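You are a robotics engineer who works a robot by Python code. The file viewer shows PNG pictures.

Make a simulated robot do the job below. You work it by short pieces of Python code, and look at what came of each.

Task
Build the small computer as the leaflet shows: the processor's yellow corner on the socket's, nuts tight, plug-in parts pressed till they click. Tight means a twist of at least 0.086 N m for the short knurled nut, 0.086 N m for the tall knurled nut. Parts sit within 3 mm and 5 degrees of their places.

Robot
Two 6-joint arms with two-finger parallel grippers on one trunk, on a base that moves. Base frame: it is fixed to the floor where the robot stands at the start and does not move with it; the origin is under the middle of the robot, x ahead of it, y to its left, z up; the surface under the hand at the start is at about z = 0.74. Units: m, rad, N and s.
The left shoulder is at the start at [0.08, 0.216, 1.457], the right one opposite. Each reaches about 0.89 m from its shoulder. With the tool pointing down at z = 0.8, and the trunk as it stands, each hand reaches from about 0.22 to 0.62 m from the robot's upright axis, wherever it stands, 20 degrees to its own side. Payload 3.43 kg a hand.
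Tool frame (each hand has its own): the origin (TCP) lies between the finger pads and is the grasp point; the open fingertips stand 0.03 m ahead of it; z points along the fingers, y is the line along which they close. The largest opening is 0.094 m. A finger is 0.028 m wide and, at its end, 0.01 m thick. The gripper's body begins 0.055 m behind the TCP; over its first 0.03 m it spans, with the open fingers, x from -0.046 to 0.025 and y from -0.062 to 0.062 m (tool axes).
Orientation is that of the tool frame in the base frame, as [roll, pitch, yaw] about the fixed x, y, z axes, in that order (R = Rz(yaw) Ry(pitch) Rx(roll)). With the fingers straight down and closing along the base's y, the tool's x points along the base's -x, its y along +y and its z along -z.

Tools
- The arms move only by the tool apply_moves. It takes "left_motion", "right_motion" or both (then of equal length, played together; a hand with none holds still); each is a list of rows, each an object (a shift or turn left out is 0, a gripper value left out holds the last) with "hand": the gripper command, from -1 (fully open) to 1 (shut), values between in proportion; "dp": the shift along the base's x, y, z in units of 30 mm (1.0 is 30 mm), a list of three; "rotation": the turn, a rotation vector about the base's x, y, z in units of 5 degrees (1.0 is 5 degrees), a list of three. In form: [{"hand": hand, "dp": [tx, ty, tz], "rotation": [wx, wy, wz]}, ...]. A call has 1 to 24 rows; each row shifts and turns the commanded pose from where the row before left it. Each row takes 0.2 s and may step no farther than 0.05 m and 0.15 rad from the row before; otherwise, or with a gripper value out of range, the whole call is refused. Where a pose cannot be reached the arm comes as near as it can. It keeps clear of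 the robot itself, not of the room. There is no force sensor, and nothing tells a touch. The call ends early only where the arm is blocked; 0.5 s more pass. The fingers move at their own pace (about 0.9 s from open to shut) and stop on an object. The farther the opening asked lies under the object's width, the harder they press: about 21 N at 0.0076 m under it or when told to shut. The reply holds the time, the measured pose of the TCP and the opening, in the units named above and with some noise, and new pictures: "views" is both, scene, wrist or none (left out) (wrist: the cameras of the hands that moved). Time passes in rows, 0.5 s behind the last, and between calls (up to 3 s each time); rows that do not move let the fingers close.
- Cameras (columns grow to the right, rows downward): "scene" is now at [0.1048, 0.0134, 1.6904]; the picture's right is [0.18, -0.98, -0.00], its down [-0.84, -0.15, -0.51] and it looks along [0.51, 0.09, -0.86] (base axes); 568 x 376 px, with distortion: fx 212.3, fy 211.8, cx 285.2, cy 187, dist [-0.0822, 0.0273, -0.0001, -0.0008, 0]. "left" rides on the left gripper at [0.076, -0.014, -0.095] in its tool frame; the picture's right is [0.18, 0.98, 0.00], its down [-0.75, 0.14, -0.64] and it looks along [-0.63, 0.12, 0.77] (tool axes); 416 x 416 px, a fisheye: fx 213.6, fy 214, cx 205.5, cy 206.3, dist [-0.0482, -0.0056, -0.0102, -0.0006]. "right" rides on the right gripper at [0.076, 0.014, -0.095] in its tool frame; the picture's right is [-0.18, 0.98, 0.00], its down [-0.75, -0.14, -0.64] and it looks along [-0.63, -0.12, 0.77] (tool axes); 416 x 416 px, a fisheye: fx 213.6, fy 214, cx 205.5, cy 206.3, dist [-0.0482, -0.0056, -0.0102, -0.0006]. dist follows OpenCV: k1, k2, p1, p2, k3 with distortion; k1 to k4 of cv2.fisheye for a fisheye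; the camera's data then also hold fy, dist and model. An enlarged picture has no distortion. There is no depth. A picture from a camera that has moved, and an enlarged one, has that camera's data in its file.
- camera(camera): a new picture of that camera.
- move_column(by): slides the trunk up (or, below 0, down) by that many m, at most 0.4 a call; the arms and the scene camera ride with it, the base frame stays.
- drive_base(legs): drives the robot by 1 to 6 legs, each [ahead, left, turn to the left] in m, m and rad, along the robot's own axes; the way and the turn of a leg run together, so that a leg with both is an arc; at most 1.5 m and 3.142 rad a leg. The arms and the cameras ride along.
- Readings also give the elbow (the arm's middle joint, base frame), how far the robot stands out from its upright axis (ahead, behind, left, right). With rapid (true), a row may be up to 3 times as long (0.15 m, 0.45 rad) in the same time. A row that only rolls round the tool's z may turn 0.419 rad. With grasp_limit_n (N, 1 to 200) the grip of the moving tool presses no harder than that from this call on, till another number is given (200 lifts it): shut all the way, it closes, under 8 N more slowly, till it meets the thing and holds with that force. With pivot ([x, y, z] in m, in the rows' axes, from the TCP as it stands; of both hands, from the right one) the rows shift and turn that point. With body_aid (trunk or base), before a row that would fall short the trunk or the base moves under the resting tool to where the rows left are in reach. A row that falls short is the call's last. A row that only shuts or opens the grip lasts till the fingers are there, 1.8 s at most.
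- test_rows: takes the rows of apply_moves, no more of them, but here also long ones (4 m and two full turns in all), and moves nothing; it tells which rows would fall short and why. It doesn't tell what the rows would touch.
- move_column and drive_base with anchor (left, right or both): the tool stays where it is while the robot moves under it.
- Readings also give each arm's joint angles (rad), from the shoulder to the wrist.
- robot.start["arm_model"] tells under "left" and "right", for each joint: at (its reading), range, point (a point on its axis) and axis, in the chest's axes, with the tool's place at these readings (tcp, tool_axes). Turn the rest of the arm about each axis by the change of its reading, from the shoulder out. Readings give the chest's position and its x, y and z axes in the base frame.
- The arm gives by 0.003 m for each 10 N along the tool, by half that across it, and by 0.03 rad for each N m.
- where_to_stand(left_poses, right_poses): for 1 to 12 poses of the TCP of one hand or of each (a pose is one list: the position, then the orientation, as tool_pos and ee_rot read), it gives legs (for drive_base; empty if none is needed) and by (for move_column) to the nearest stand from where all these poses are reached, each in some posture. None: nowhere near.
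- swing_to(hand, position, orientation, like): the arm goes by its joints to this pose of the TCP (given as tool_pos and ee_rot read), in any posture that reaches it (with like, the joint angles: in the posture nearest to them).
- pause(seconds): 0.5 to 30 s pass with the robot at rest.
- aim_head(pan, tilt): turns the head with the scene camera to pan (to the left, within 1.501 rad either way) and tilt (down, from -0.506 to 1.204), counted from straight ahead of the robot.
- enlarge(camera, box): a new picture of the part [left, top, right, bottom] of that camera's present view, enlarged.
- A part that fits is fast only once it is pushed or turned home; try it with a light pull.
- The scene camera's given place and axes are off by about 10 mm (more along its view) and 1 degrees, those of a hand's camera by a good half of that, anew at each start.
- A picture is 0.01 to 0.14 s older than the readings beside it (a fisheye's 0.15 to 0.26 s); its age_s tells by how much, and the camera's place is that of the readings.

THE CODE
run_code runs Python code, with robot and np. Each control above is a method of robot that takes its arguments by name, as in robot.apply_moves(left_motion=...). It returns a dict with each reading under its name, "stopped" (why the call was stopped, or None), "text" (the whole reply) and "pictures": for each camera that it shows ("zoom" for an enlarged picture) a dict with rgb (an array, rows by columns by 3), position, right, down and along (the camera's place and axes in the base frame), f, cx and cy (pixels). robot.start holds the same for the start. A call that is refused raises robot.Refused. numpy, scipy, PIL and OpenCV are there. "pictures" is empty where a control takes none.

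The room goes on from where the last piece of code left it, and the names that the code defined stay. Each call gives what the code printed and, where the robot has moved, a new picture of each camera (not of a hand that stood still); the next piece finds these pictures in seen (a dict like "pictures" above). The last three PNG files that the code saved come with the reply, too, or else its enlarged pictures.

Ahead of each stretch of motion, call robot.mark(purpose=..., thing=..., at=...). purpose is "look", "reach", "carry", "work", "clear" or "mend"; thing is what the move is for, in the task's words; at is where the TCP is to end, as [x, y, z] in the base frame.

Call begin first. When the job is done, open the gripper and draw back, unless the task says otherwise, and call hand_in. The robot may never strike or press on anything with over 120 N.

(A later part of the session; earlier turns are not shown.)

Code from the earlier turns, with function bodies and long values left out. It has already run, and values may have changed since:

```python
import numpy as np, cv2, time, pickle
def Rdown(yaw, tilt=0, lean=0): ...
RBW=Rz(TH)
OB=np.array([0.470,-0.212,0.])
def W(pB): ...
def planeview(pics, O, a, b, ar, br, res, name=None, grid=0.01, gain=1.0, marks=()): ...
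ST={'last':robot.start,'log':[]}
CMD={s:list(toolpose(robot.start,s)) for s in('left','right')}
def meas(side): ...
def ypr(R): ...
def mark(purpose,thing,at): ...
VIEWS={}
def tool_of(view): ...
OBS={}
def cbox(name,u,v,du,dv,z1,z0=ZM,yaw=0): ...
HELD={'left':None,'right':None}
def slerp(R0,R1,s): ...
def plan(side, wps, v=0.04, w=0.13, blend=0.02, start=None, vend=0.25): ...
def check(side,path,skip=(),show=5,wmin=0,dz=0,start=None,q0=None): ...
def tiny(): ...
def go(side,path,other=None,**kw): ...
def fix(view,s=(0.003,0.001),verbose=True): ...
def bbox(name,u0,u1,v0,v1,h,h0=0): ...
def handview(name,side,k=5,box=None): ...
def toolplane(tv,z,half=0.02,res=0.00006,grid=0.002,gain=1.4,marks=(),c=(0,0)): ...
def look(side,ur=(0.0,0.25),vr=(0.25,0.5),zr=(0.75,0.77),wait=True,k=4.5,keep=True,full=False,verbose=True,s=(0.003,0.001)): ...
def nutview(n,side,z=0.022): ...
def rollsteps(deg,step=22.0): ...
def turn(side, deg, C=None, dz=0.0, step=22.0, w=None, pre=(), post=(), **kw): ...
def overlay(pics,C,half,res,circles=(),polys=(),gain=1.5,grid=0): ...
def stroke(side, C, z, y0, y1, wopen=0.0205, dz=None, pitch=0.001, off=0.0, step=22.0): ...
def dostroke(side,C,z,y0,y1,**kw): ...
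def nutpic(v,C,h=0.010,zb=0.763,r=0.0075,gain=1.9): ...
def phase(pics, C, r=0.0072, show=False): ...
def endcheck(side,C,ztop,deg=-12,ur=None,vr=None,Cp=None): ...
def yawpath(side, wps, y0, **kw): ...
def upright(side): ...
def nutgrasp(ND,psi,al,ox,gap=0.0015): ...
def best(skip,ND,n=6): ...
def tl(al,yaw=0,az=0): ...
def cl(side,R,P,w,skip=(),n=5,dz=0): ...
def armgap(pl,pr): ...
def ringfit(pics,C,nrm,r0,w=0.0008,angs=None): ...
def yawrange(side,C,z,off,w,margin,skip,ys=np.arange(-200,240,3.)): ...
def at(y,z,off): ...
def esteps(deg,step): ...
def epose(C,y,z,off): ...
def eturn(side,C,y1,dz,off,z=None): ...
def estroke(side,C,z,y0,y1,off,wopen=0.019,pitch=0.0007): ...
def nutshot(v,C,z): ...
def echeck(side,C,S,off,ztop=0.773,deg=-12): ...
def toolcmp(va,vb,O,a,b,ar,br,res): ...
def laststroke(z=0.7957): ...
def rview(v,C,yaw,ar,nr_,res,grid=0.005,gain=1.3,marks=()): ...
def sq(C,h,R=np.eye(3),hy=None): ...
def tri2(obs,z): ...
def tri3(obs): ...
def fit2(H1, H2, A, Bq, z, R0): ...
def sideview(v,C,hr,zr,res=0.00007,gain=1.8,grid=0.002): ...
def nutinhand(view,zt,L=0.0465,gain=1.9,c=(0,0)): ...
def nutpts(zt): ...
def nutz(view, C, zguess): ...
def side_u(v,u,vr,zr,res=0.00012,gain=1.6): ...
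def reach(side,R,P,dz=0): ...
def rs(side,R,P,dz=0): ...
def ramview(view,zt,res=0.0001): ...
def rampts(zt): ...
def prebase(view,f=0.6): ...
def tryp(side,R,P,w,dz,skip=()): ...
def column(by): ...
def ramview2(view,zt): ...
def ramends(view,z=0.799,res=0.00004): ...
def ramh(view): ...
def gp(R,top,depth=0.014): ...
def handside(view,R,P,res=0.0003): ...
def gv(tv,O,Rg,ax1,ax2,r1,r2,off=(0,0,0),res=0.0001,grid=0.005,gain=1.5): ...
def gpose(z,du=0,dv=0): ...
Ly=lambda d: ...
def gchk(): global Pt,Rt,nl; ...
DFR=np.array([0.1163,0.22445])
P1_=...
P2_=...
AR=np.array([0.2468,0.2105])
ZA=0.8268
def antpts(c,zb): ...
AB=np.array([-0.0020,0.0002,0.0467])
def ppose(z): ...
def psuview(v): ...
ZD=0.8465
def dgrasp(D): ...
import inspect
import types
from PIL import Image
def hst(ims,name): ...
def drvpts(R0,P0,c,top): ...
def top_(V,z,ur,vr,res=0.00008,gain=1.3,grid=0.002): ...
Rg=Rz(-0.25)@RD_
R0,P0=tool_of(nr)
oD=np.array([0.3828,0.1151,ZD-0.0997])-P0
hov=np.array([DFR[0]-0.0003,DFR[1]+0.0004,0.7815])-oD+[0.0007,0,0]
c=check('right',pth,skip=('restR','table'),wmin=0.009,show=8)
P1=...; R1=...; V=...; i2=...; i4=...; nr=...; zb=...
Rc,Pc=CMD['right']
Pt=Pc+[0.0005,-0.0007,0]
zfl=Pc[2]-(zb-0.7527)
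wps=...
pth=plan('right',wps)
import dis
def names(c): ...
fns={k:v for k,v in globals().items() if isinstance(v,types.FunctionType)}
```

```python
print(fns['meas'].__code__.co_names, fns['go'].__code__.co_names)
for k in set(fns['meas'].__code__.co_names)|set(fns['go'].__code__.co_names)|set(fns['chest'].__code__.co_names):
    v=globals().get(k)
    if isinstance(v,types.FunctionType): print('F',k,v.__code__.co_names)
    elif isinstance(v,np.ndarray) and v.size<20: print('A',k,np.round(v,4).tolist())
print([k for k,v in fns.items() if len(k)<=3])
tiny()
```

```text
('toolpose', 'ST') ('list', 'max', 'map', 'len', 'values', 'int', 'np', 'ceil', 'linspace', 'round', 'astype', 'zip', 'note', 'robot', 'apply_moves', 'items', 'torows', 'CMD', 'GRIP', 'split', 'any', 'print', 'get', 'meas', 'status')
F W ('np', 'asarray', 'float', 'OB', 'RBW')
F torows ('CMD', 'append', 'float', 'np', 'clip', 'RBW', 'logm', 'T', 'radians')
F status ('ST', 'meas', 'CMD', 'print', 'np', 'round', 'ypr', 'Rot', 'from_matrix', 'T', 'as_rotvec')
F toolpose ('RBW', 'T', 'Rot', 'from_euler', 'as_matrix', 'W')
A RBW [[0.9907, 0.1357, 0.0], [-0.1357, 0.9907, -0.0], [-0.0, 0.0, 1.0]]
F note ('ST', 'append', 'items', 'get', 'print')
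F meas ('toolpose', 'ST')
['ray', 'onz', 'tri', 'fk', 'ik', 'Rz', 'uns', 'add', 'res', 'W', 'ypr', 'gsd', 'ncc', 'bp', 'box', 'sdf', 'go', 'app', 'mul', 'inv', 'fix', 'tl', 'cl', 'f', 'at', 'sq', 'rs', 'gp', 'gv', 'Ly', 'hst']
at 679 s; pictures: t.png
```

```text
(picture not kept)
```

```python
def B(w): return RBW@np.asarray(w,float)+OB
x_=np.array([0.1,0.2,0.8]); print(W(B(x_)), B(meas('right')[1]))
def users(nm): return [k for k,v in fns.items() if any(i.opname=='LOAD_GLOBAL' and i.argval==nm for cc in [v.__code__]+[x for x in v.__code__.co_consts if isinstance(x,types.CodeType)] for i in dis.get_instructions(cc))]
print('add',users('add'),'gchk',users('gchk'))
# globals that helpers rely on (avoid these names)
used=set()
for k,v in fns.items():
    for cc in [v.__code__]+[x for x in v.__code__.co_consts if isinstance(x,types.CodeType)]:
        used|={i.argval for i in dis.get_instructions(cc) if i.opname=='LOAD_GLOBAL'}
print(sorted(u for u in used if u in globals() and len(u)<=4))
print(ST['right'] if isinstance(ST,dict) and 'right' in ST else list(ST)[:20])
tiny()
```

```text
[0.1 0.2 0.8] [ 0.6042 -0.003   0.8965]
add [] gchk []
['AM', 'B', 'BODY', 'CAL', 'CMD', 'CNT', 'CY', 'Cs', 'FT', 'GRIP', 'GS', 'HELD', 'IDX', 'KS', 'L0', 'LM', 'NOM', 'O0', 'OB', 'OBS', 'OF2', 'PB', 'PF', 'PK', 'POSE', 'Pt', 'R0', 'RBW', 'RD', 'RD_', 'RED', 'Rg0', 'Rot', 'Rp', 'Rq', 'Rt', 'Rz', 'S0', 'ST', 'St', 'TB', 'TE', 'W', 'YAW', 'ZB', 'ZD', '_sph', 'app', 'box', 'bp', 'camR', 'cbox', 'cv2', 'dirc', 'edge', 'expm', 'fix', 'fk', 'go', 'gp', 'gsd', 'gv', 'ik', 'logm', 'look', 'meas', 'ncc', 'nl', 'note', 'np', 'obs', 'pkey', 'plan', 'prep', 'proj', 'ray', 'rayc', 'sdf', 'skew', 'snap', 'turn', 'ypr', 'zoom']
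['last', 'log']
at 679 s; pictures: t.png
```

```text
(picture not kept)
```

```python
mark('carry','drive',pth[-1][0])
go('right',pth)
nr=look('right',ur=(0.0,0.25),vr=(0.12,0.45),zr=(0.745,0.77))
V=VIEWS[nr]; R1,P1=tool_of(nr); print('bottom',P1+R1@(R0.T@oD))
i2=top_(V,0.8527,(0.070,0.160),(0.208,0.268),res=0.0001,grid=0.005)
i4=planeview(V,[0.0815,0,0],[0,0,1],[0,1,0],(0.87,0.74),(0.268,0.208),0.000125,grid=0.005,gain=1.3)
hst([i2,i4],'a1.png')
```

```text
right P=[105.  223.3 865.8] ypr=[-0.14 22.29 -0.09] w=9.0 | meas-cmd mm [-1.1 -1.   2.5] deg [-0.09 -0.29  0.07] | q=[-0.55 -0.14  0.    2.   -0.2  -1.52  0.52]
R191 n 9 inl 9 med mm 0.10 vs reading [ 0.5  0.8  0.9  0.3 -0.2 -0.5] sd [0.17 0.2  0.14]
R191 P [105.9 224.2 867. ] ypr [-0.15 22.34 -0.07] vis-cmd [-0.23 -0.04  3.67] [-0.07 -0.34  0.07]
bottom [0.1175 0.2241 0.7525]
at 682 s; pictures: scene, right, a1.png
```

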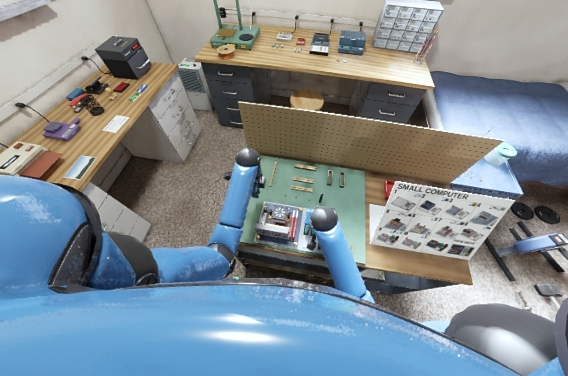

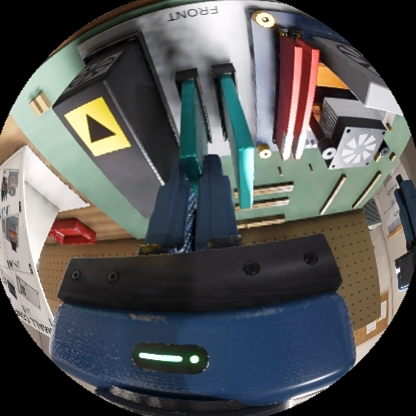

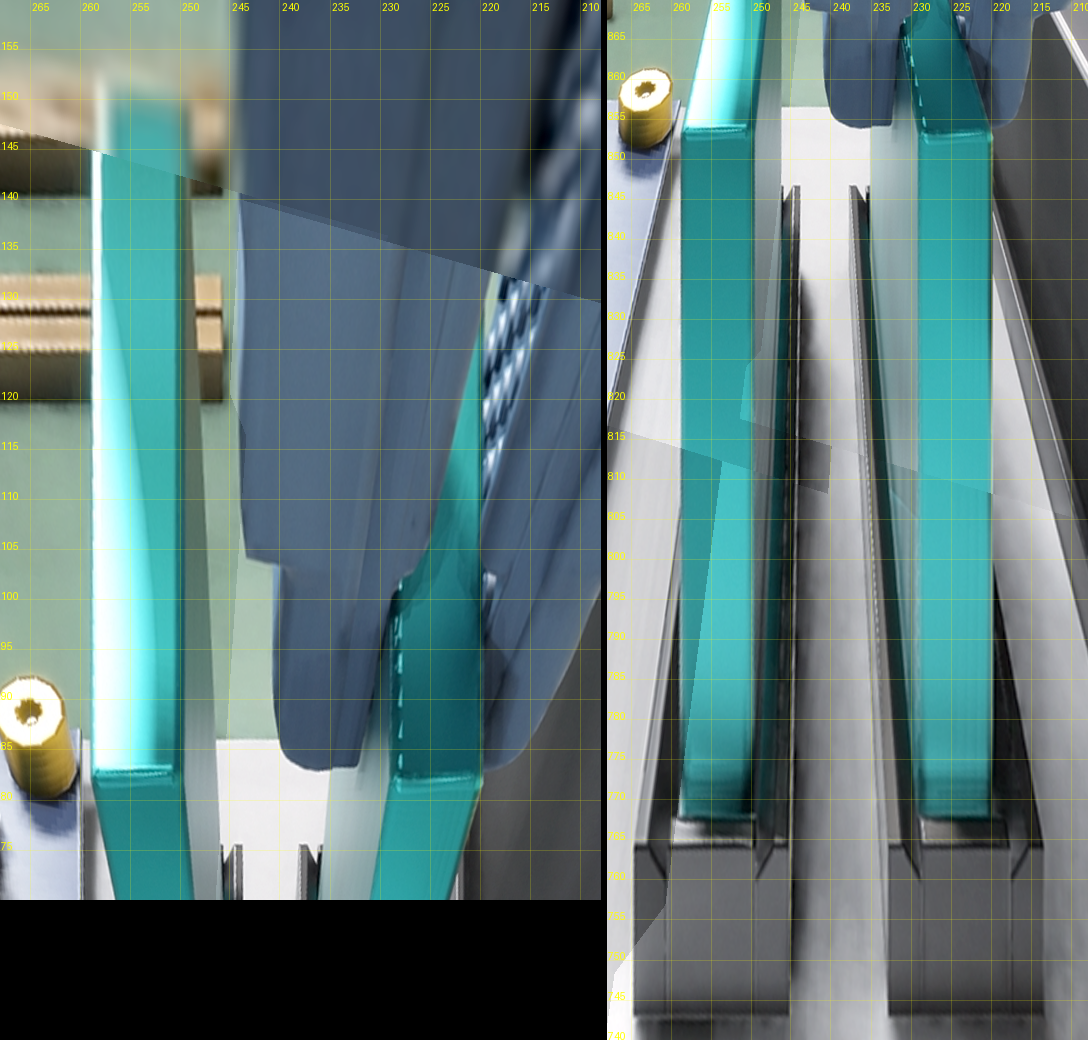

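```python
cbox('drvR',DFR[0],DFR[1],0.0696,0.0093,0.8527)
HELD['right']=None
Rc,Pc=CMD['right']
Pn=np.array([Pc[0],Pc[1]+0.0002,0.8668])
rel=[(Pn,Rc,0.0),(Pn,Rc,0.018)]
RA=Rdown(90)
ga=np.array([AR[0],AR[1],0.7938])
wps=[dict(P=Pn+[0,0,0.031],R=Rc,w=0.018,v=0.02,b=0.004),
     dict(P=[0.185,0.218,0.897],R=slerp(Rc,RA,0.5),w=0.026,v=0.03,b=0.02),
     dict(P=[AR[0],AR[1],0.868],R=slerp(Rc,RA,0.93),w=0.030,v=0.03,b=0.008),
     dict(P=[AR[0],AR[1],0.835],R=RA,w=0.030,v=0.025,b=0.004),
     dict(P=ga,R=RA,w=0.030,v=0.018)]
pr=plan('right',wps,start=[Rc,Pn],w=0.148)
print(len(pr),[np.round(p[0]*1000).astype(int).tolist()+[round(p[2]*1000)] for p in pr])
print([np.round(ypr(p[1])[:2]).tolist() for p in pr])
c1=check('right',rel[1:]+pr,show=8)
RL=CMD['left'][0]; print(AB)
hl=np.array([P2_[0],P2_[1],0.8040])-RL@np.array(AB)
pl=plan('left',[dict(P=hl+[0.012,0.012,0.012],R=RL,w=0.0,v=0.02,b=0.01),dict(P=hl,R=RL,w=0.0,v=0.01)])
print(hl,len(pl),[np.round(p[0]*1000).astype(int).tolist() for p in pl])
c2=check('left',pl,wmin=0.0103,show=8)
n_=len(pr); wait_=6
pl_full=[(CMD['left'][1],RL,0.0)]*(n_-len(pl))+pl
print(armgap(pl_full,pr))
tiny()
```

```text
18 [[106, 224, 875, 5], [106, 224, 890, 14], [116, 224, 898, 19], [129, 223, 898, 20], [143, 221, 897, 22], [157, 220, 897, 23], [170, 219, 897, 25], [184, 218, 896, 26], [197, 217, 892, 27], [209, 215, 886, 28], [221, 214, 880, 28], [234, 212, 874, 29], [246, 211, 867, 30], [247, 211, 843, 30], [247, 210, 824, 30], [247, 210, 809, 30], [247, 210, 799, 30], [247, 210, 794, 30]]
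[[-0.0, 22.0], [-0.0, 22.0], [6.0, 21.0], [14.0, 19.0], [22.0, 17.0], [30.0, 15.0], [37.0, 13.0], [45.0, 11.0], [53.0, 9.0], [61.0, 7.0], [68.0, 5.0], [76.0, 3.0], [83.0, 1.0], [88.0, 0.0], [90.0, -0.0], [90.0, -0.0], [90.0, -0.0], [90.0, -0.0]]
rows 19 unreached [] q end [-0.29  0.42  0.    1.1  -0.   -1.52 -1.28] min q4 1.10 min q6 -1.76
 clear: ['f-/drvR -2.3@1', 'f+/drvR -2.2@1', 'f+/drvL 3.5@0', 'f-/antR 8.5@14', 'f+/antR 8.7@14', 'f-/psu 11.5@0', 'f+/table 16.8@18', 'f-/table 16.8@18']
[-0.002   0.0002  0.0467]
[0.1201 0.4414 0.8507] 8 [[178, 481, 867], [167, 474, 866], [152, 465, 865], [138, 457, 863], [129, 450, 859], [125, 446, 855], [122, 443, 852], [120, 441, 851]]
rows 8 unreached [] q end [-0.16  0.01  0.    1.84  0.   -1.85 -1.41] min q4 1.71 min q6 -1.88
 clear: ['held/post2 4.8@7', 'f+/tnL 6.1@7', 'f-/tnL 11.0@6', 'held/tnL 12.6@7', 'held/io 14.0@7', 'f+/post2 21.6@7', 'f-/post2 21.6@7', 'f-/fan 24.8@7']
arm gap 145 mm at row 17
0.1445072625885169
at 682 s; pictures: t.png
```

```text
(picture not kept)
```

```python
rel=[(Pn,Rc,0.0),(Pn,Rc,0.017)]
pr=[(p[0],p[1],0.017 if i<2 else max(p[2],0.017)) for i,p in enumerate(pr)]
c1=check('right',rel[1:]+pr,show=5)
if c1>0.003:
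    mark('clear','drive',Pn+[0,0,0.031])
    go('right',rel)
    mark('reach','antenna',ga)
    pl_full=[(CMD['left'][1],RL,0.0)]*3+pl+[pl[-1]]*(len(pr)-3-len(pl))
    go('right',pr,other=pl_full)
    nl_=look('left',ur=(0.0,0.25),vr=(0.28,0.55),zr=(0.745,0.80))
    nr=look('right',ur=(0.1,0.35),vr=(0.1,0.35),zr=(0.745,0.77),wait=False)
    a_=Image.fromarray(robot.camera(camera='left')['pictures']['left']['rgb']).resize((950,950),Image.LANCZOS)
    b_=Image.fromarray(robot.camera(camera='right')['pictures']['right']['rgb']).resize((950,950),Image.LANCZOS)
    hst([a_,b_],'a1.png')
else: tiny()
```

```text
rows 19 unreached [] q end [-0.29  0.42  0.    1.1  -0.   -1.52 -1.28] min q4 1.10 min q6 -1.76
 clear: ['f+/drvL 3.8@0', 'f-/drvR 3.8@0', 'f+/drvR 3.8@0', 'f-/antR 8.5@14', 'f+/antR 8.7@14']
right P=[105.  224.4 867.2] ypr=[-0.14 22.29 -0.09] w=16.9 | meas-cmd mm [-1.1 -0.1  0.4] deg [-0.09 -0.29  0.07] | q=[-0.55 -0.14  0.    2.   -0.2  -1.52  0.52]
right P=[247.1 210.3 793.8] ypr=[90.28 -0.   -0.03] w=29.7 | meas-cmd mm [ 0.3 -0.2  0. ] deg [ 0.   -0.03  0.28] | q=[-0.29  0.41  0.    1.11  0.   -1.53 -1.28]
left P=[118.4 441.8 849.7] ypr=[-89.64  -0.06   0.09] w=10.3 | meas-cmd mm [-1.7  0.3 -1. ] deg [ 0.06 -0.09  0.36] | q=[-0.17 -0.    0.    1.85  0.   -1.85 -1.4 ]
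L192 n 7 inl 6 med mm 0.09 vs reading [ 1.   0.1  0.2 -0.  -0.3  0.4] sd [0.22 0.2  0.15]
L192 P [119.1 442.2 850.3] ypr [-89.64   0.03   0.17] vis-cmd [-1.01  0.75 -0.36] [-0.03 -0.17  0.36]
R193 n 1 inl 1 med mm 0.09 vs reading [ 0.4  0.7 -0.1  0.3 -0.2 -0.1] sd [0.25 0.23 0.59]
R193 P [247.1 210.7 793.6] ypr [90.27  0.04 -0.03] vis-cmd [ 0.32  0.25 -0.17] [ 0.04 -0.03  0.27]
at 687 s; pictures: scene, right, left, a1.png
```

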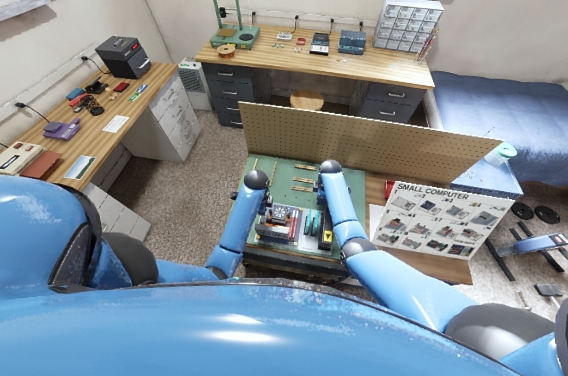

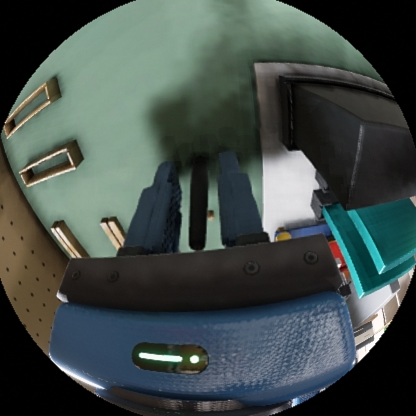

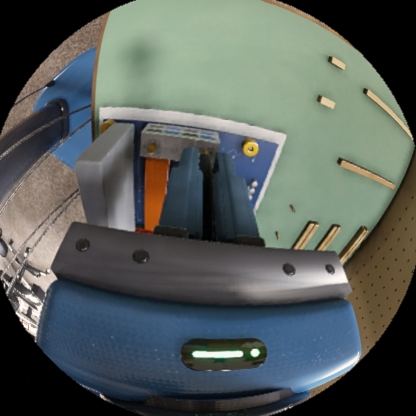

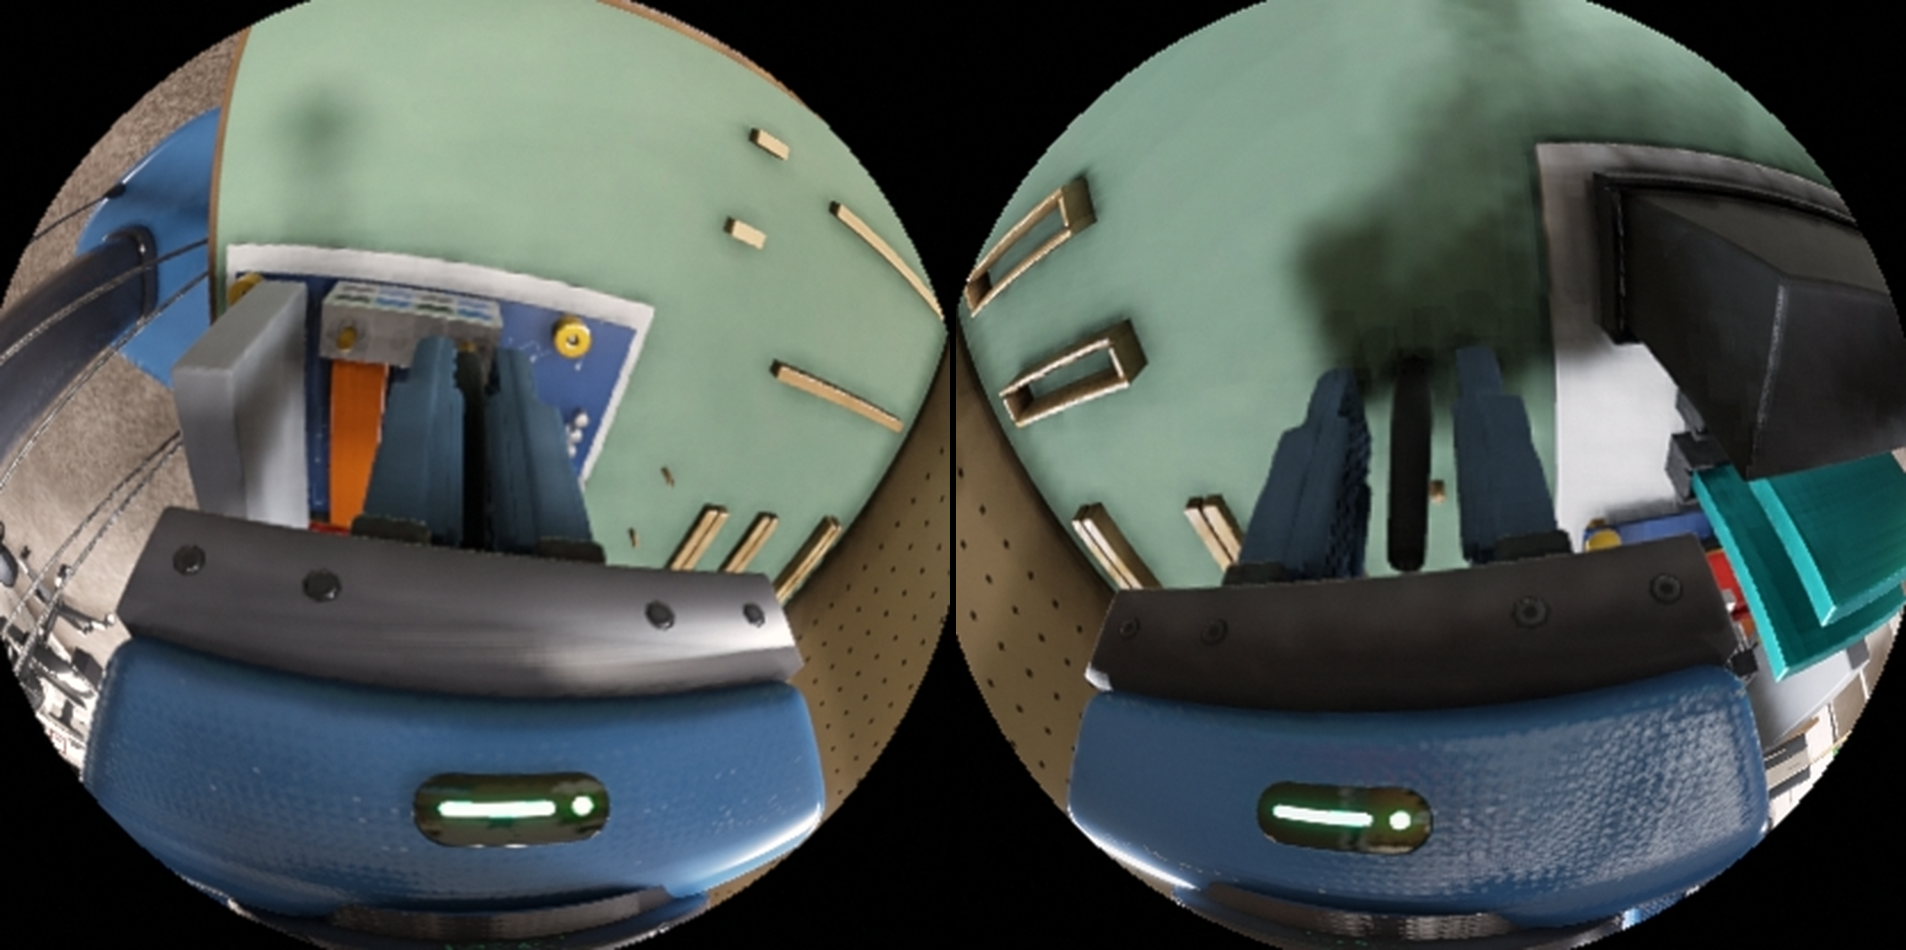

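```python
VL=VIEWS[nl_]; Rl,Pl=tool_of(nl_); ab=Pl+Rl@np.array(AB); print('ant base',ab)
def circ(img,ur,vr,res,c,r,col=(255,0,0)):
    img=np.ascontiguousarray(img); cv2.circle(img,(int(round((vr[1]-c[1])/res*16)),int(round((ur[1]-c[0])/res*16))),int(round(r/res*16)),col,1,cv2.LINE_AA,4); return img
ur=(0.105,0.135); vr=(0.425,0.455); rs_=0.00005
i1=circ(top_(VL,ab[2],ur,vr,res=rs_,gain=2.0),ur,vr,rs_,ab,0.006)
i2=circ(top_(VL,0.790,ur,vr,res=rs_,gain=2.0),ur,vr,rs_,P2_,0.003)
ur2=(0.063,0.093)
i3=circ(top_(VL,0.790,ur2,vr,res=rs_,gain=2.0),ur2,vr,rs_,P1_,0.003)
i3=circ(i3,ur2,vr,rs_,P1_,0.0003)
hst([i1,i2,i3],'a1.png')
VR=VIEWS[nr]
ur=(0.232,0.262); vr=(0.195,0.225)
j1=circ(top_(VR,0.7468,ur,vr,res=rs_,gain=4.0),ur,vr,rs_,AR,0.006)
j2=circ(top_(VR,ZA,ur,vr,res=rs_,gain=2.5),ur,vr,rs_,AR,0.004)
j3=planeview(VR,[0,AR[1],0],[0,0,1],[1,0,0],(0.835,0.74),(0.225,0.27),0.00012,grid=0.005,gain=3)
hst([j1,j2,j3],'a2.png')
```

```text
ant base [0.1194 0.4401 0.8036]
at 687 s; pictures: a1.png, a2.png
```

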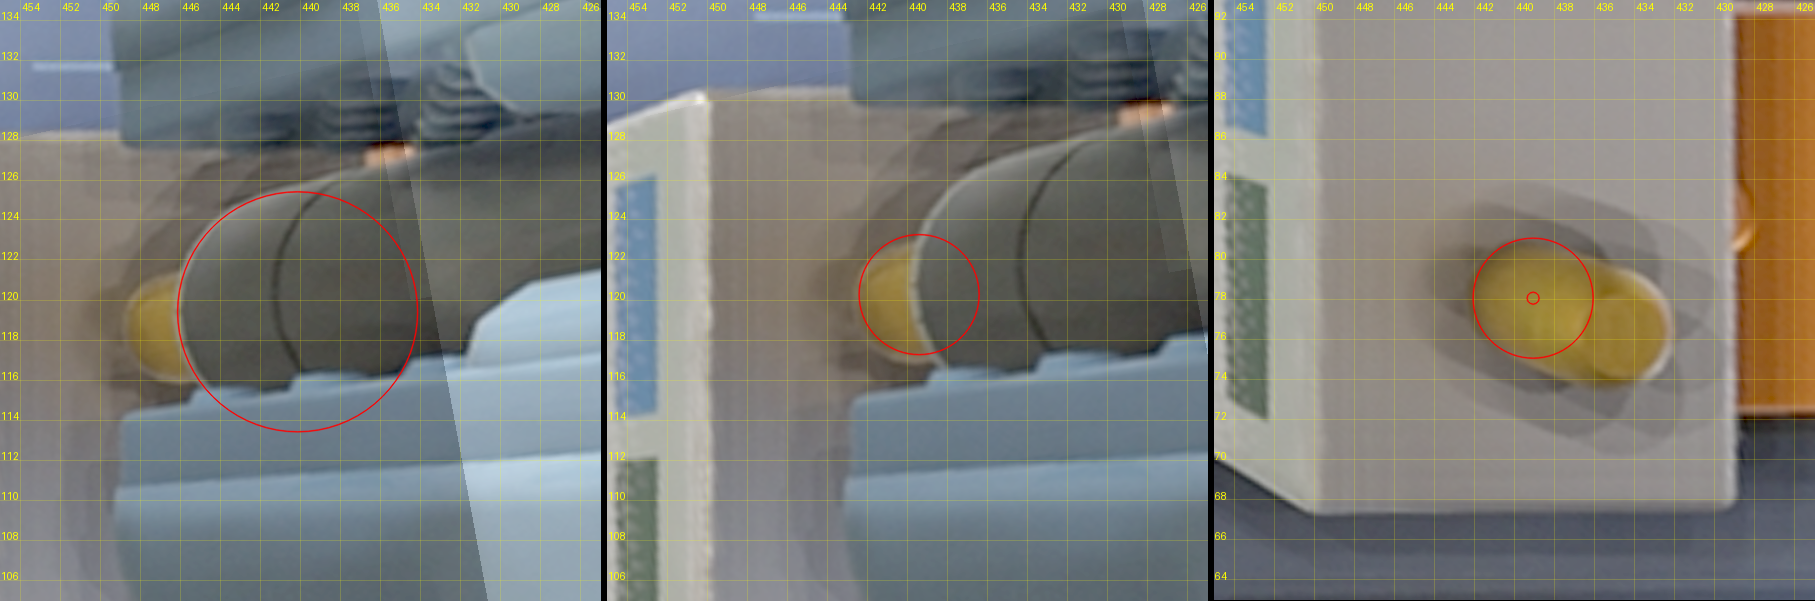

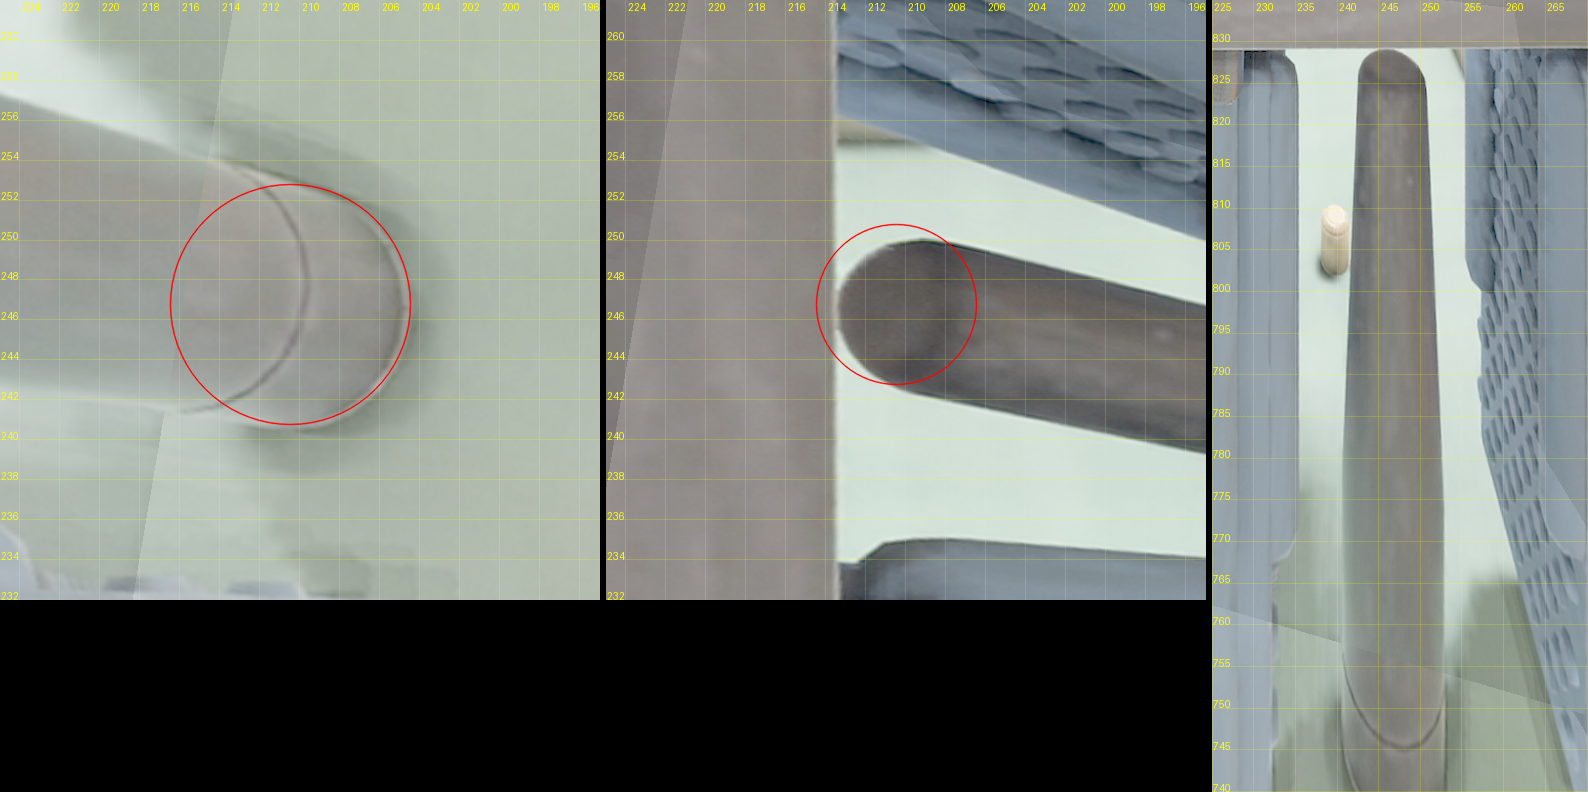

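```python
Rl_,Plc=CMD['left']; Rr_,Prc=CMD['right']
Ptl=Plc+[0.0005,-0.0007,0]
dz=ab[2]-0.790
zs=[-0.0012,-0.003,-0.0055,-0.008,-0.0105,-0.013,-dz-0.0015]
pl=[(Ptl+[0,0,z],Rl_,0.0) for z in zs]
Pr2=Prc+[-0.0003,0,0]
pr=[(Pr2,Rr_,0.030)]+[(Pr2,Rr_,0.0)]*(len(pl)-1)
mark('carry','antenna',pl[-1][0])
go('left',pl,other=pr)
nl_=look('left',ur=(0.0,0.25),vr=(0.28,0.55),zr=(0.745,0.80))
nr=look('right',ur=(0.1,0.35),vr=(0.1,0.35),zr=(0.745,0.77),wait=False)
VL=VIEWS[nl_]; Rl,Pl=tool_of(nl_); ab=Pl+Rl@np.array(AB); print('ant base',ab)
ur=(0.105,0.135); vr=(0.425,0.455)
i1=circ(top_(VL,ab[2],ur,vr,res=rs_,gain=2.0),ur,vr,rs_,ab,0.006)
i2=circ(top_(VL,0.790,ur,vr,res=rs_,gain=2.0),ur,vr,rs_,P2_,0.006)
i3=circ(top_(VL,0.790,ur2,vr,res=rs_,gain=2.0),ur2,vr,rs_,P1_,0.003)
hst([i1,i2,i3],'a1.png')
VR=VIEWS[nr]; Rr,Pr=tool_of(nr)
ur=(0.232,0.262); vr=(0.195,0.225)
j1=circ(top_(VR,0.7468,ur,vr,res=rs_,gain=4.0),ur,vr,rs_,Pr,0.006)
j2=circ(top_(VR,ZA,ur,vr,res=rs_,gain=2.5),ur,vr,rs_,Pr,0.004)
hst([j1,j2],'a2.png')
```

```text
left P=[119.  439.9 834.8] ypr=[-89.64  -0.11  -0.03] w=10.3 | meas-cmd mm [-1.6 -0.8 -0.8] deg [0.11 0.03 0.36] | q=[-0.17 -0.    0.    1.81 -0.   -1.8  -1.4 ]
right P=[246.2 209.4 795.9] ypr=[90.28 -0.   -0.03] w=10.4 | meas-cmd mm [-0.3 -1.1  2.1] deg [ 0.   -0.03  0.28] | q=[-0.29  0.41  0.    1.12  0.   -1.53 -1.28]
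L194 n 7 inl 6 med mm 0.11 vs reading [ 1.5 -0.2 -0.1 -0.1 -0.4  0.5] sd [0.21 0.19 0.15]
L194 P [119.9 440.7 835.1] ypr [-89.64  -0.06   0.02] vis-cmd [-0.74  0.02 -0.43] [ 0.06 -0.02  0.36]
R195 n 1 inl 1 med mm 0.14 vs reading [ 0.7  0.9 -0.1  0.4 -0.3 -0.1] sd [0.26 0.23 0.59]
R195 P [246.6 210.4 794.4] ypr [90.27  0.04 -0.03] vis-cmd [ 0.14 -0.12  0.6 ] [ 0.04 -0.03  0.27]
ant base [0.1201 0.4388 0.7884]
at 689 s; pictures: scene, right, left, a1.png, a2.png
```

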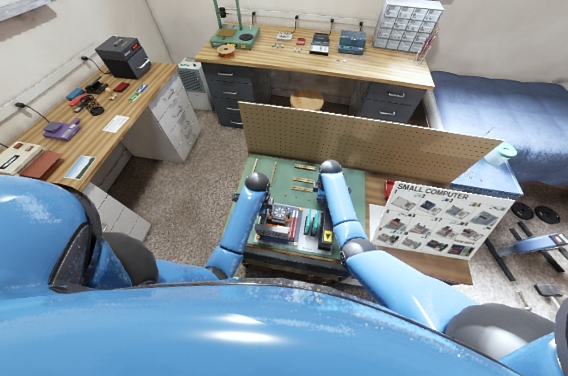

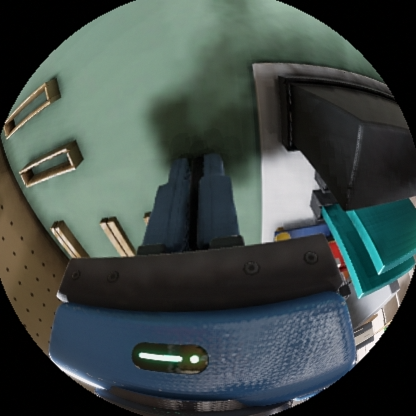

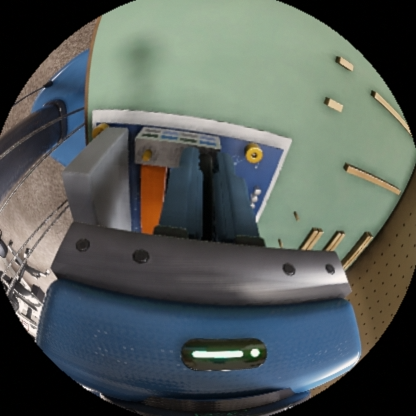

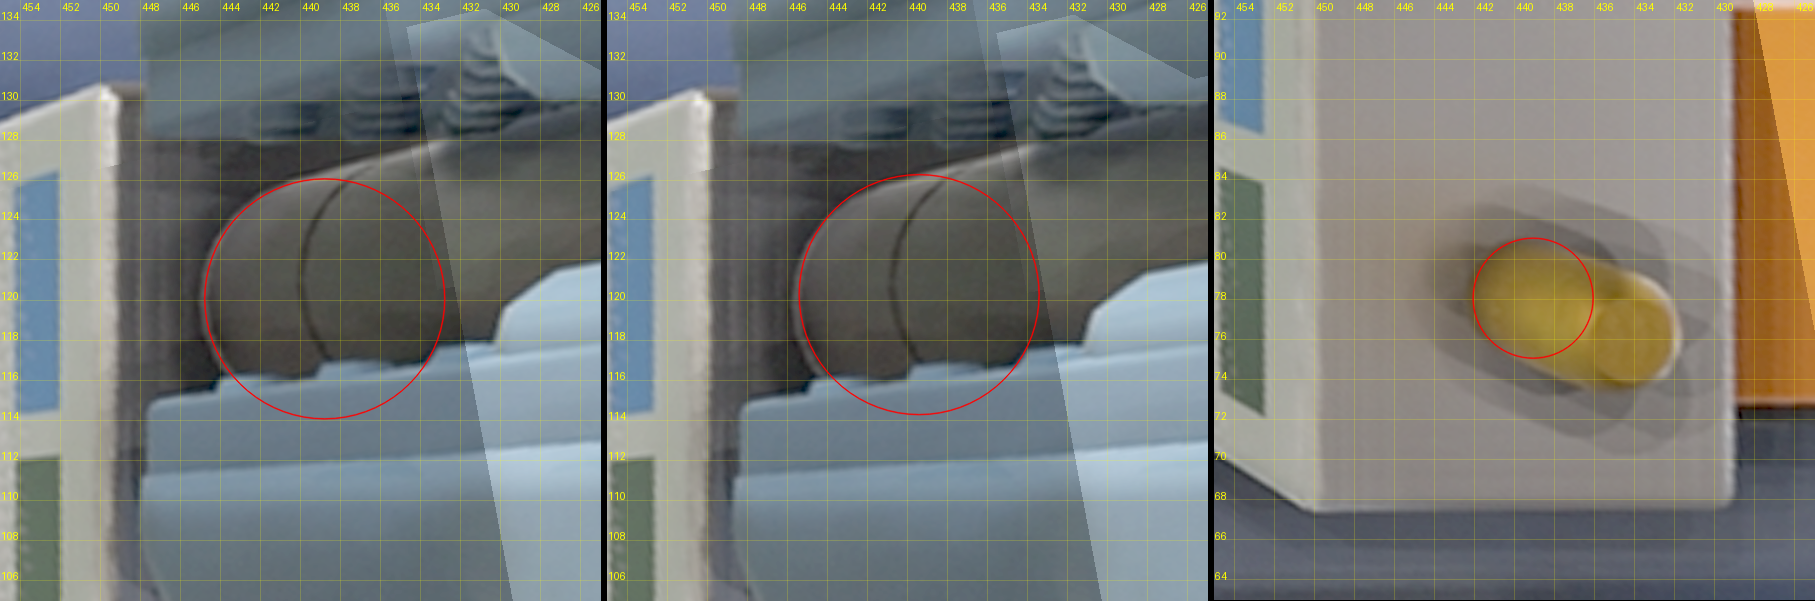

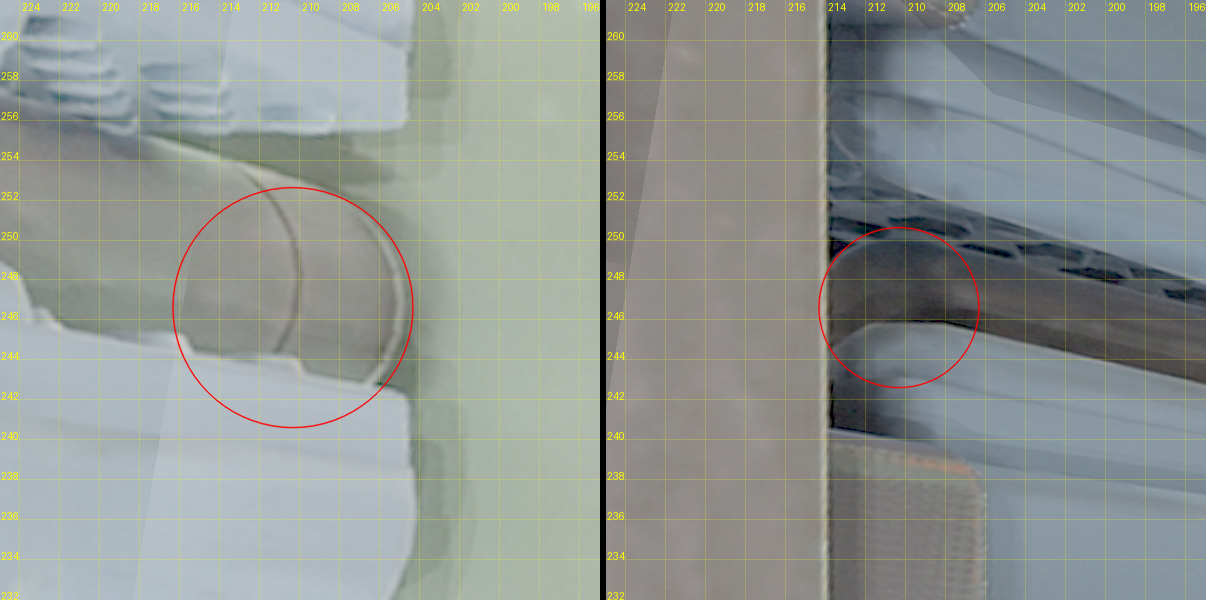

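```python
Rl_,Plc=CMD['left']
pl=[(Plc+[0,0.0002,z],Rl_,0.0) for z in (-0.002,-0.004,-0.0055)]
mark('work','antenna',pl[-1][0])
go('left',pl)
nl_=look('left',ur=(0.0,0.25),vr=(0.28,0.55),zr=(0.745,0.80))
VL=VIEWS[nl_]; Rl,Pl=tool_of(nl_); ab=Pl+Rl@np.array(AB); print('ant base',ab)
ur=(0.105,0.135); vr=(0.425,0.455)
i1=circ(top_(VL,ab[2],ur,vr,res=rs_,gain=2.0),ur,vr,rs_,ab,0.006)
i2b=circ(top_(VL,0.790,ur,vr,res=rs_,gain=2.0),ur,vr,rs_,P2_,0.006)
hst([i1,i2,i2b],'a1.png')
```

```text
left P=[119.  439.9 834.6] ypr=[-89.64  -0.06  -0.03] w=10.3 | meas-cmd mm [-1.6 -1.   4.5] deg [0.06 0.03 0.36] | q=[-0.17 -0.    0.    1.8   0.   -1.8  -1.4 ]
L196 n 7 inl 6 med mm 0.13 vs reading [ 1.5 -0.2 -0.  -0.2 -0.4  0.5] sd [0.21 0.19 0.15]
L196 P [119.8 440.8 835.2] ypr [-89.67   0.01   0.14] vis-cmd [-0.82 -0.1   5.09] [-0.01 -0.14  0.33]
ant base [0.1201 0.4388 0.7885]
at 691 s; pictures: scene, a1.png
```

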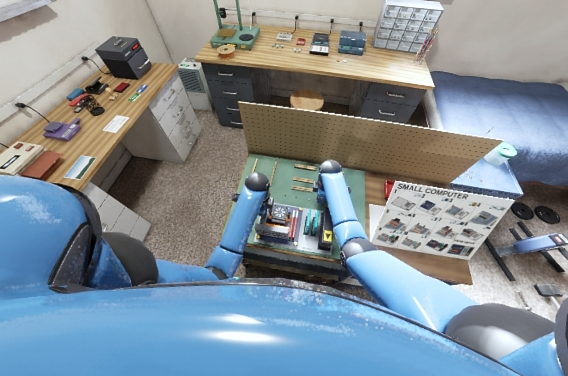

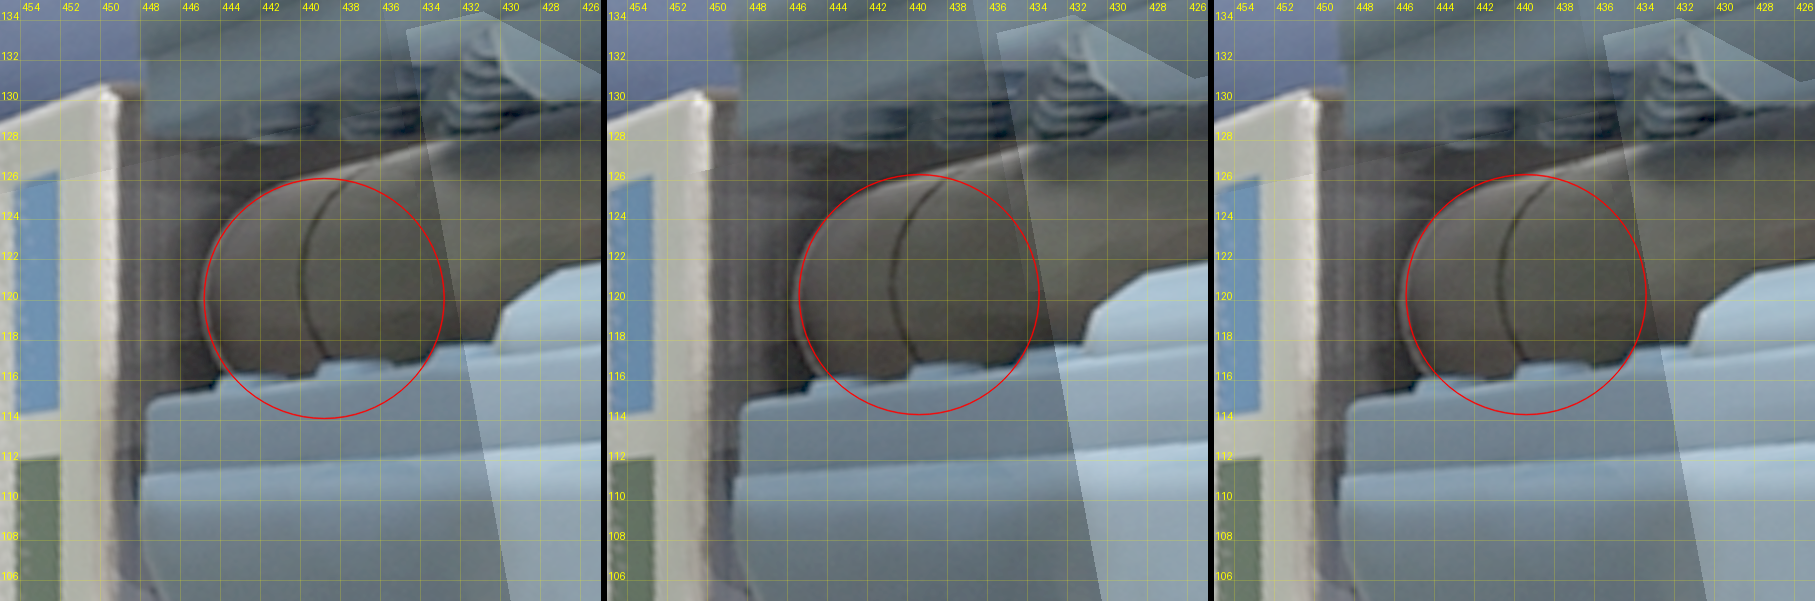

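```python
cbox('antF',P2_[0],P2_[1],0.012,0.012,0.870,z0=0.79)
OBS.pop('antR',None)
HELD['left']=None
AB2=np.array([-0.0006,0.0,0.047])
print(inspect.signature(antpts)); 
try:
    hp_=antpts(AB2[:2],AB2[2]); print(hp_.min(0),hp_.max(0))
except Exception as e: print(e)
Rl_,Plc=CMD['left']; Rr_,Prc=CMD['right']
Pn=np.array([Plc[0],Plc[1],0.8355])
relL=[(Pn,Rl_,0.0),(Pn,Rl_,0.024)]
parkL=np.array([0.12,0.60,0.882])
wl=[dict(P=Pn+[0,0.034,0.012],R=Rl_,w=0.024,v=0.02,b=0.01),dict(P=parkL,R=Rl_,w=0.094,v=0.04)]
pl=plan('left',wl,start=[Rl_,Pn])
pl=[(p[0],p[1],0.024 if p[0][1]<Pn[1]+0.04 else max(p[2],0.024)) for p in pl]
print([np.round(p[0]*1000).astype(int).tolist()+[round(p[2]*1000)] for p in pl])
c2=check('left',relL[1:]+pl,show=6)
tiny()
```

```text
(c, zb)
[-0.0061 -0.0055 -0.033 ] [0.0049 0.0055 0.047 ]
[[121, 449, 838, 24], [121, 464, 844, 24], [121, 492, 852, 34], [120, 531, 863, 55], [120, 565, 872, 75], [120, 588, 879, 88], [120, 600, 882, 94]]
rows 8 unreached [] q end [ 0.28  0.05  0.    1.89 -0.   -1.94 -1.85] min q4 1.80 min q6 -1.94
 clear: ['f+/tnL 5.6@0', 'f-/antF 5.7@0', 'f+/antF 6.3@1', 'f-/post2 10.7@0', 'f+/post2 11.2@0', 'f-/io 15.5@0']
at 691 s; pictures: t.png
```

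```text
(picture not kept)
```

```python
HELD['right']=antpts(AB2[:2],AB2[2])
R180=Rdown(180)
hr=np.array([P1_[0],P1_[1],0.8045])-R180@AB2
def Ry_(y): return Rdown(y)
wr=[dict(P=Prc+[0,0,0.030],R=Rr_,w=0.0,v=0.014,b=0.002),
    dict(P=Prc+[-0.003,0.006,0.060],R=Ry_(96),w=0.0,v=0.028,b=0.015),
    dict(P=[0.205,0.285,0.886],R=Ry_(122),w=0.0,v=0.036,b=0.03),
    dict(P=[0.092,0.365,0.888],R=Ry_(162),w=0.0,v=0.032,b=0.025),
    dict(P=[hr[0]+0.001,0.425,0.886],R=R180,w=0.0,v=0.022,b=0.012),
    dict(P=hr+[0.0005,0,0.020],R=R180,w=0.0,v=0.014,b=0.006),
    dict(P=hr,R=R180,w=0.0,v=0.010)]
pr=plan('right',wr,w=0.148)
print(len(pr),[np.round(p[0]*1000).astype(int).tolist()+[round(ypr(p[1])[0])] for p in pr])
c1=check('right',pr[2:],wmin=0.0104,show=10,start=[pr[1][1],pr[1][0]]) if False else check('right',pr,wmin=0.0104,show=10,skip=('table',))
plf=pl+[pl[-1]]*(len(pr)-len(pl))
print(armgap(plf,pr))
tiny()
```

```text
19 [[246, 211, 800, 90], [246, 210, 811, 90], [246, 211, 827, 91], [241, 220, 853, 97], [229, 242, 866, 105], [217, 264, 876, 114], [201, 285, 884, 122], [180, 303, 886, 131], [156, 320, 887, 139], [132, 337, 887, 148], [108, 354, 888, 156], [92, 374, 888, 164], [86, 395, 887, 171], [81, 417, 886, 177], [80, 431, 880, 180], [79, 439, 870, 180], [79, 439, 860, 180], [79, 439, 854, 180], [79, 439, 852, 180]]
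rows 19 unreached [] q end [-0.88  0.36  0.    1.37  0.   -1.74 -2.27] min q4 1.13 min q6 -1.90
 clear: ['held/post1 5.3@18', 'f+/gpu 6.9@18', 'f-/gpu 6.9@18', 'held/io 14.5@18', 'held/gpu 14.8@18', 'f-/antF 18.3@13', 'held/tnR 18.6@9', 'f+/antF 21.1@15', 'held/fan 22.3@9', 'f+/post1 22.4@18']
arm gap 51 mm at row 16
0.05118540972824648
at 691 s; pictures: t.png
```

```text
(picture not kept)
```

```python
parkL=np.array([0.11,0.64,0.882])
wl=[dict(P=Pn+[0,0.034,0.012],R=Rl_,w=0.024,v=0.02,b=0.01),dict(P=parkL,R=Rl_,w=0.094,v=0.04)]
pl=plan('left',wl,start=[Rl_,Pn])
pl=[(p[0],p[1],0.024 if p[0][1]<Pn[1]+0.04 else max(p[2],0.024)) for p in pl]
c2=check('left',relL[1:]+pl,show=4)
plf=pl+[pl[-1]]*(len(pr)-len(pl))
g_=armgap(plf,pr)
if c2>0.004 and g_>0.05:
    mark('clear','antenna',parkL)
    go('left',relL)
    mark('carry','antenna',hr)
    go('right',pr,other=plf)
    nr=look('right',ur=(0.0,0.25),vr=(0.28,0.55),zr=(0.745,0.80))
    VR=VIEWS[nr]; Rr,Pr=tool_of(nr); ab=Pr+Rr@AB2; print('ant base',ab)
    ur=(0.063,0.093); vr=(0.425,0.455)
    i1=circ(top_(VR,ab[2],ur,vr,res=rs_,gain=2.0),ur,vr,rs_,ab,0.006)
    i2=circ(top_(VR,0.790,ur,vr,res=rs_,gain=2.0),ur,vr,rs_,P1_,0.003)
    ur3=(0.105,0.135)
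    i3=circ(top_(VR,0.790,ur3,vr,res=rs_,gain=2.0),ur3,vr,rs_,P2_,0.006)
    hst([i1,i2,i3],'a1.png')
    Image.fromarray(robot.camera(camera='right')['pictures']['right']['rgb']).resize((1000,1000),Image.LANCZOS).save('a.png')
else: tiny()
```

```text
rows 9 unreached [] q end [ 0.39  0.06  0.    1.88 -0.   -1.94 -1.96] min q4 1.80 min q6 -1.94
 clear: ['f+/tnL 5.6@0', 'f-/antF 5.7@0', 'f+/antF 6.3@1', 'f-/post2 10.7@0']
arm gap 84 mm at row 18
left P=[119.2 440.  834.3] ypr=[-89.64  -0.06   0.09] w=24.3 | meas-cmd mm [-1.4 -0.9 -1.2] deg [ 0.06 -0.09  0.36] | q=[-0.17 -0.    0.    1.81 -0.   -1.8  -1.4 ]
right P=[ 78.8 439.7 850.9] ypr=[-179.93    0.29   -0.21] w=10.4 | meas-cmd mm [ 0.   0.6 -0.6] deg [0.21 0.29 0.06] | q=[-0.88  0.36  0.    1.38  0.   -1.74 -2.26]
left P=[107.6 639.2 881.7] ypr=[-89.75  -0.17   0.03] w=94.1 | meas-cmd mm [-2.4 -0.8 -0.3] deg [ 0.17 -0.03  0.25] | q=[ 0.39  0.05  0.    1.89 -0.   -1.94 -1.96]
R197 n 12 inl 11 med mm 0.05 vs reading [ 1.   0.5 -0.1 -0.7  0.   0.6] sd [0.17 0.16 0.17]
R197 P [ 79.7 439.9 850.7] ypr [-179.9     0.32   -0.2 ] vis-cmd [ 1.    0.83 -0.79] [0.2  0.32 0.1 ]
ant base [0.0789 0.4401 0.8037]
at 696 s; pictures: scene, right, left, a1.png, a.png
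```

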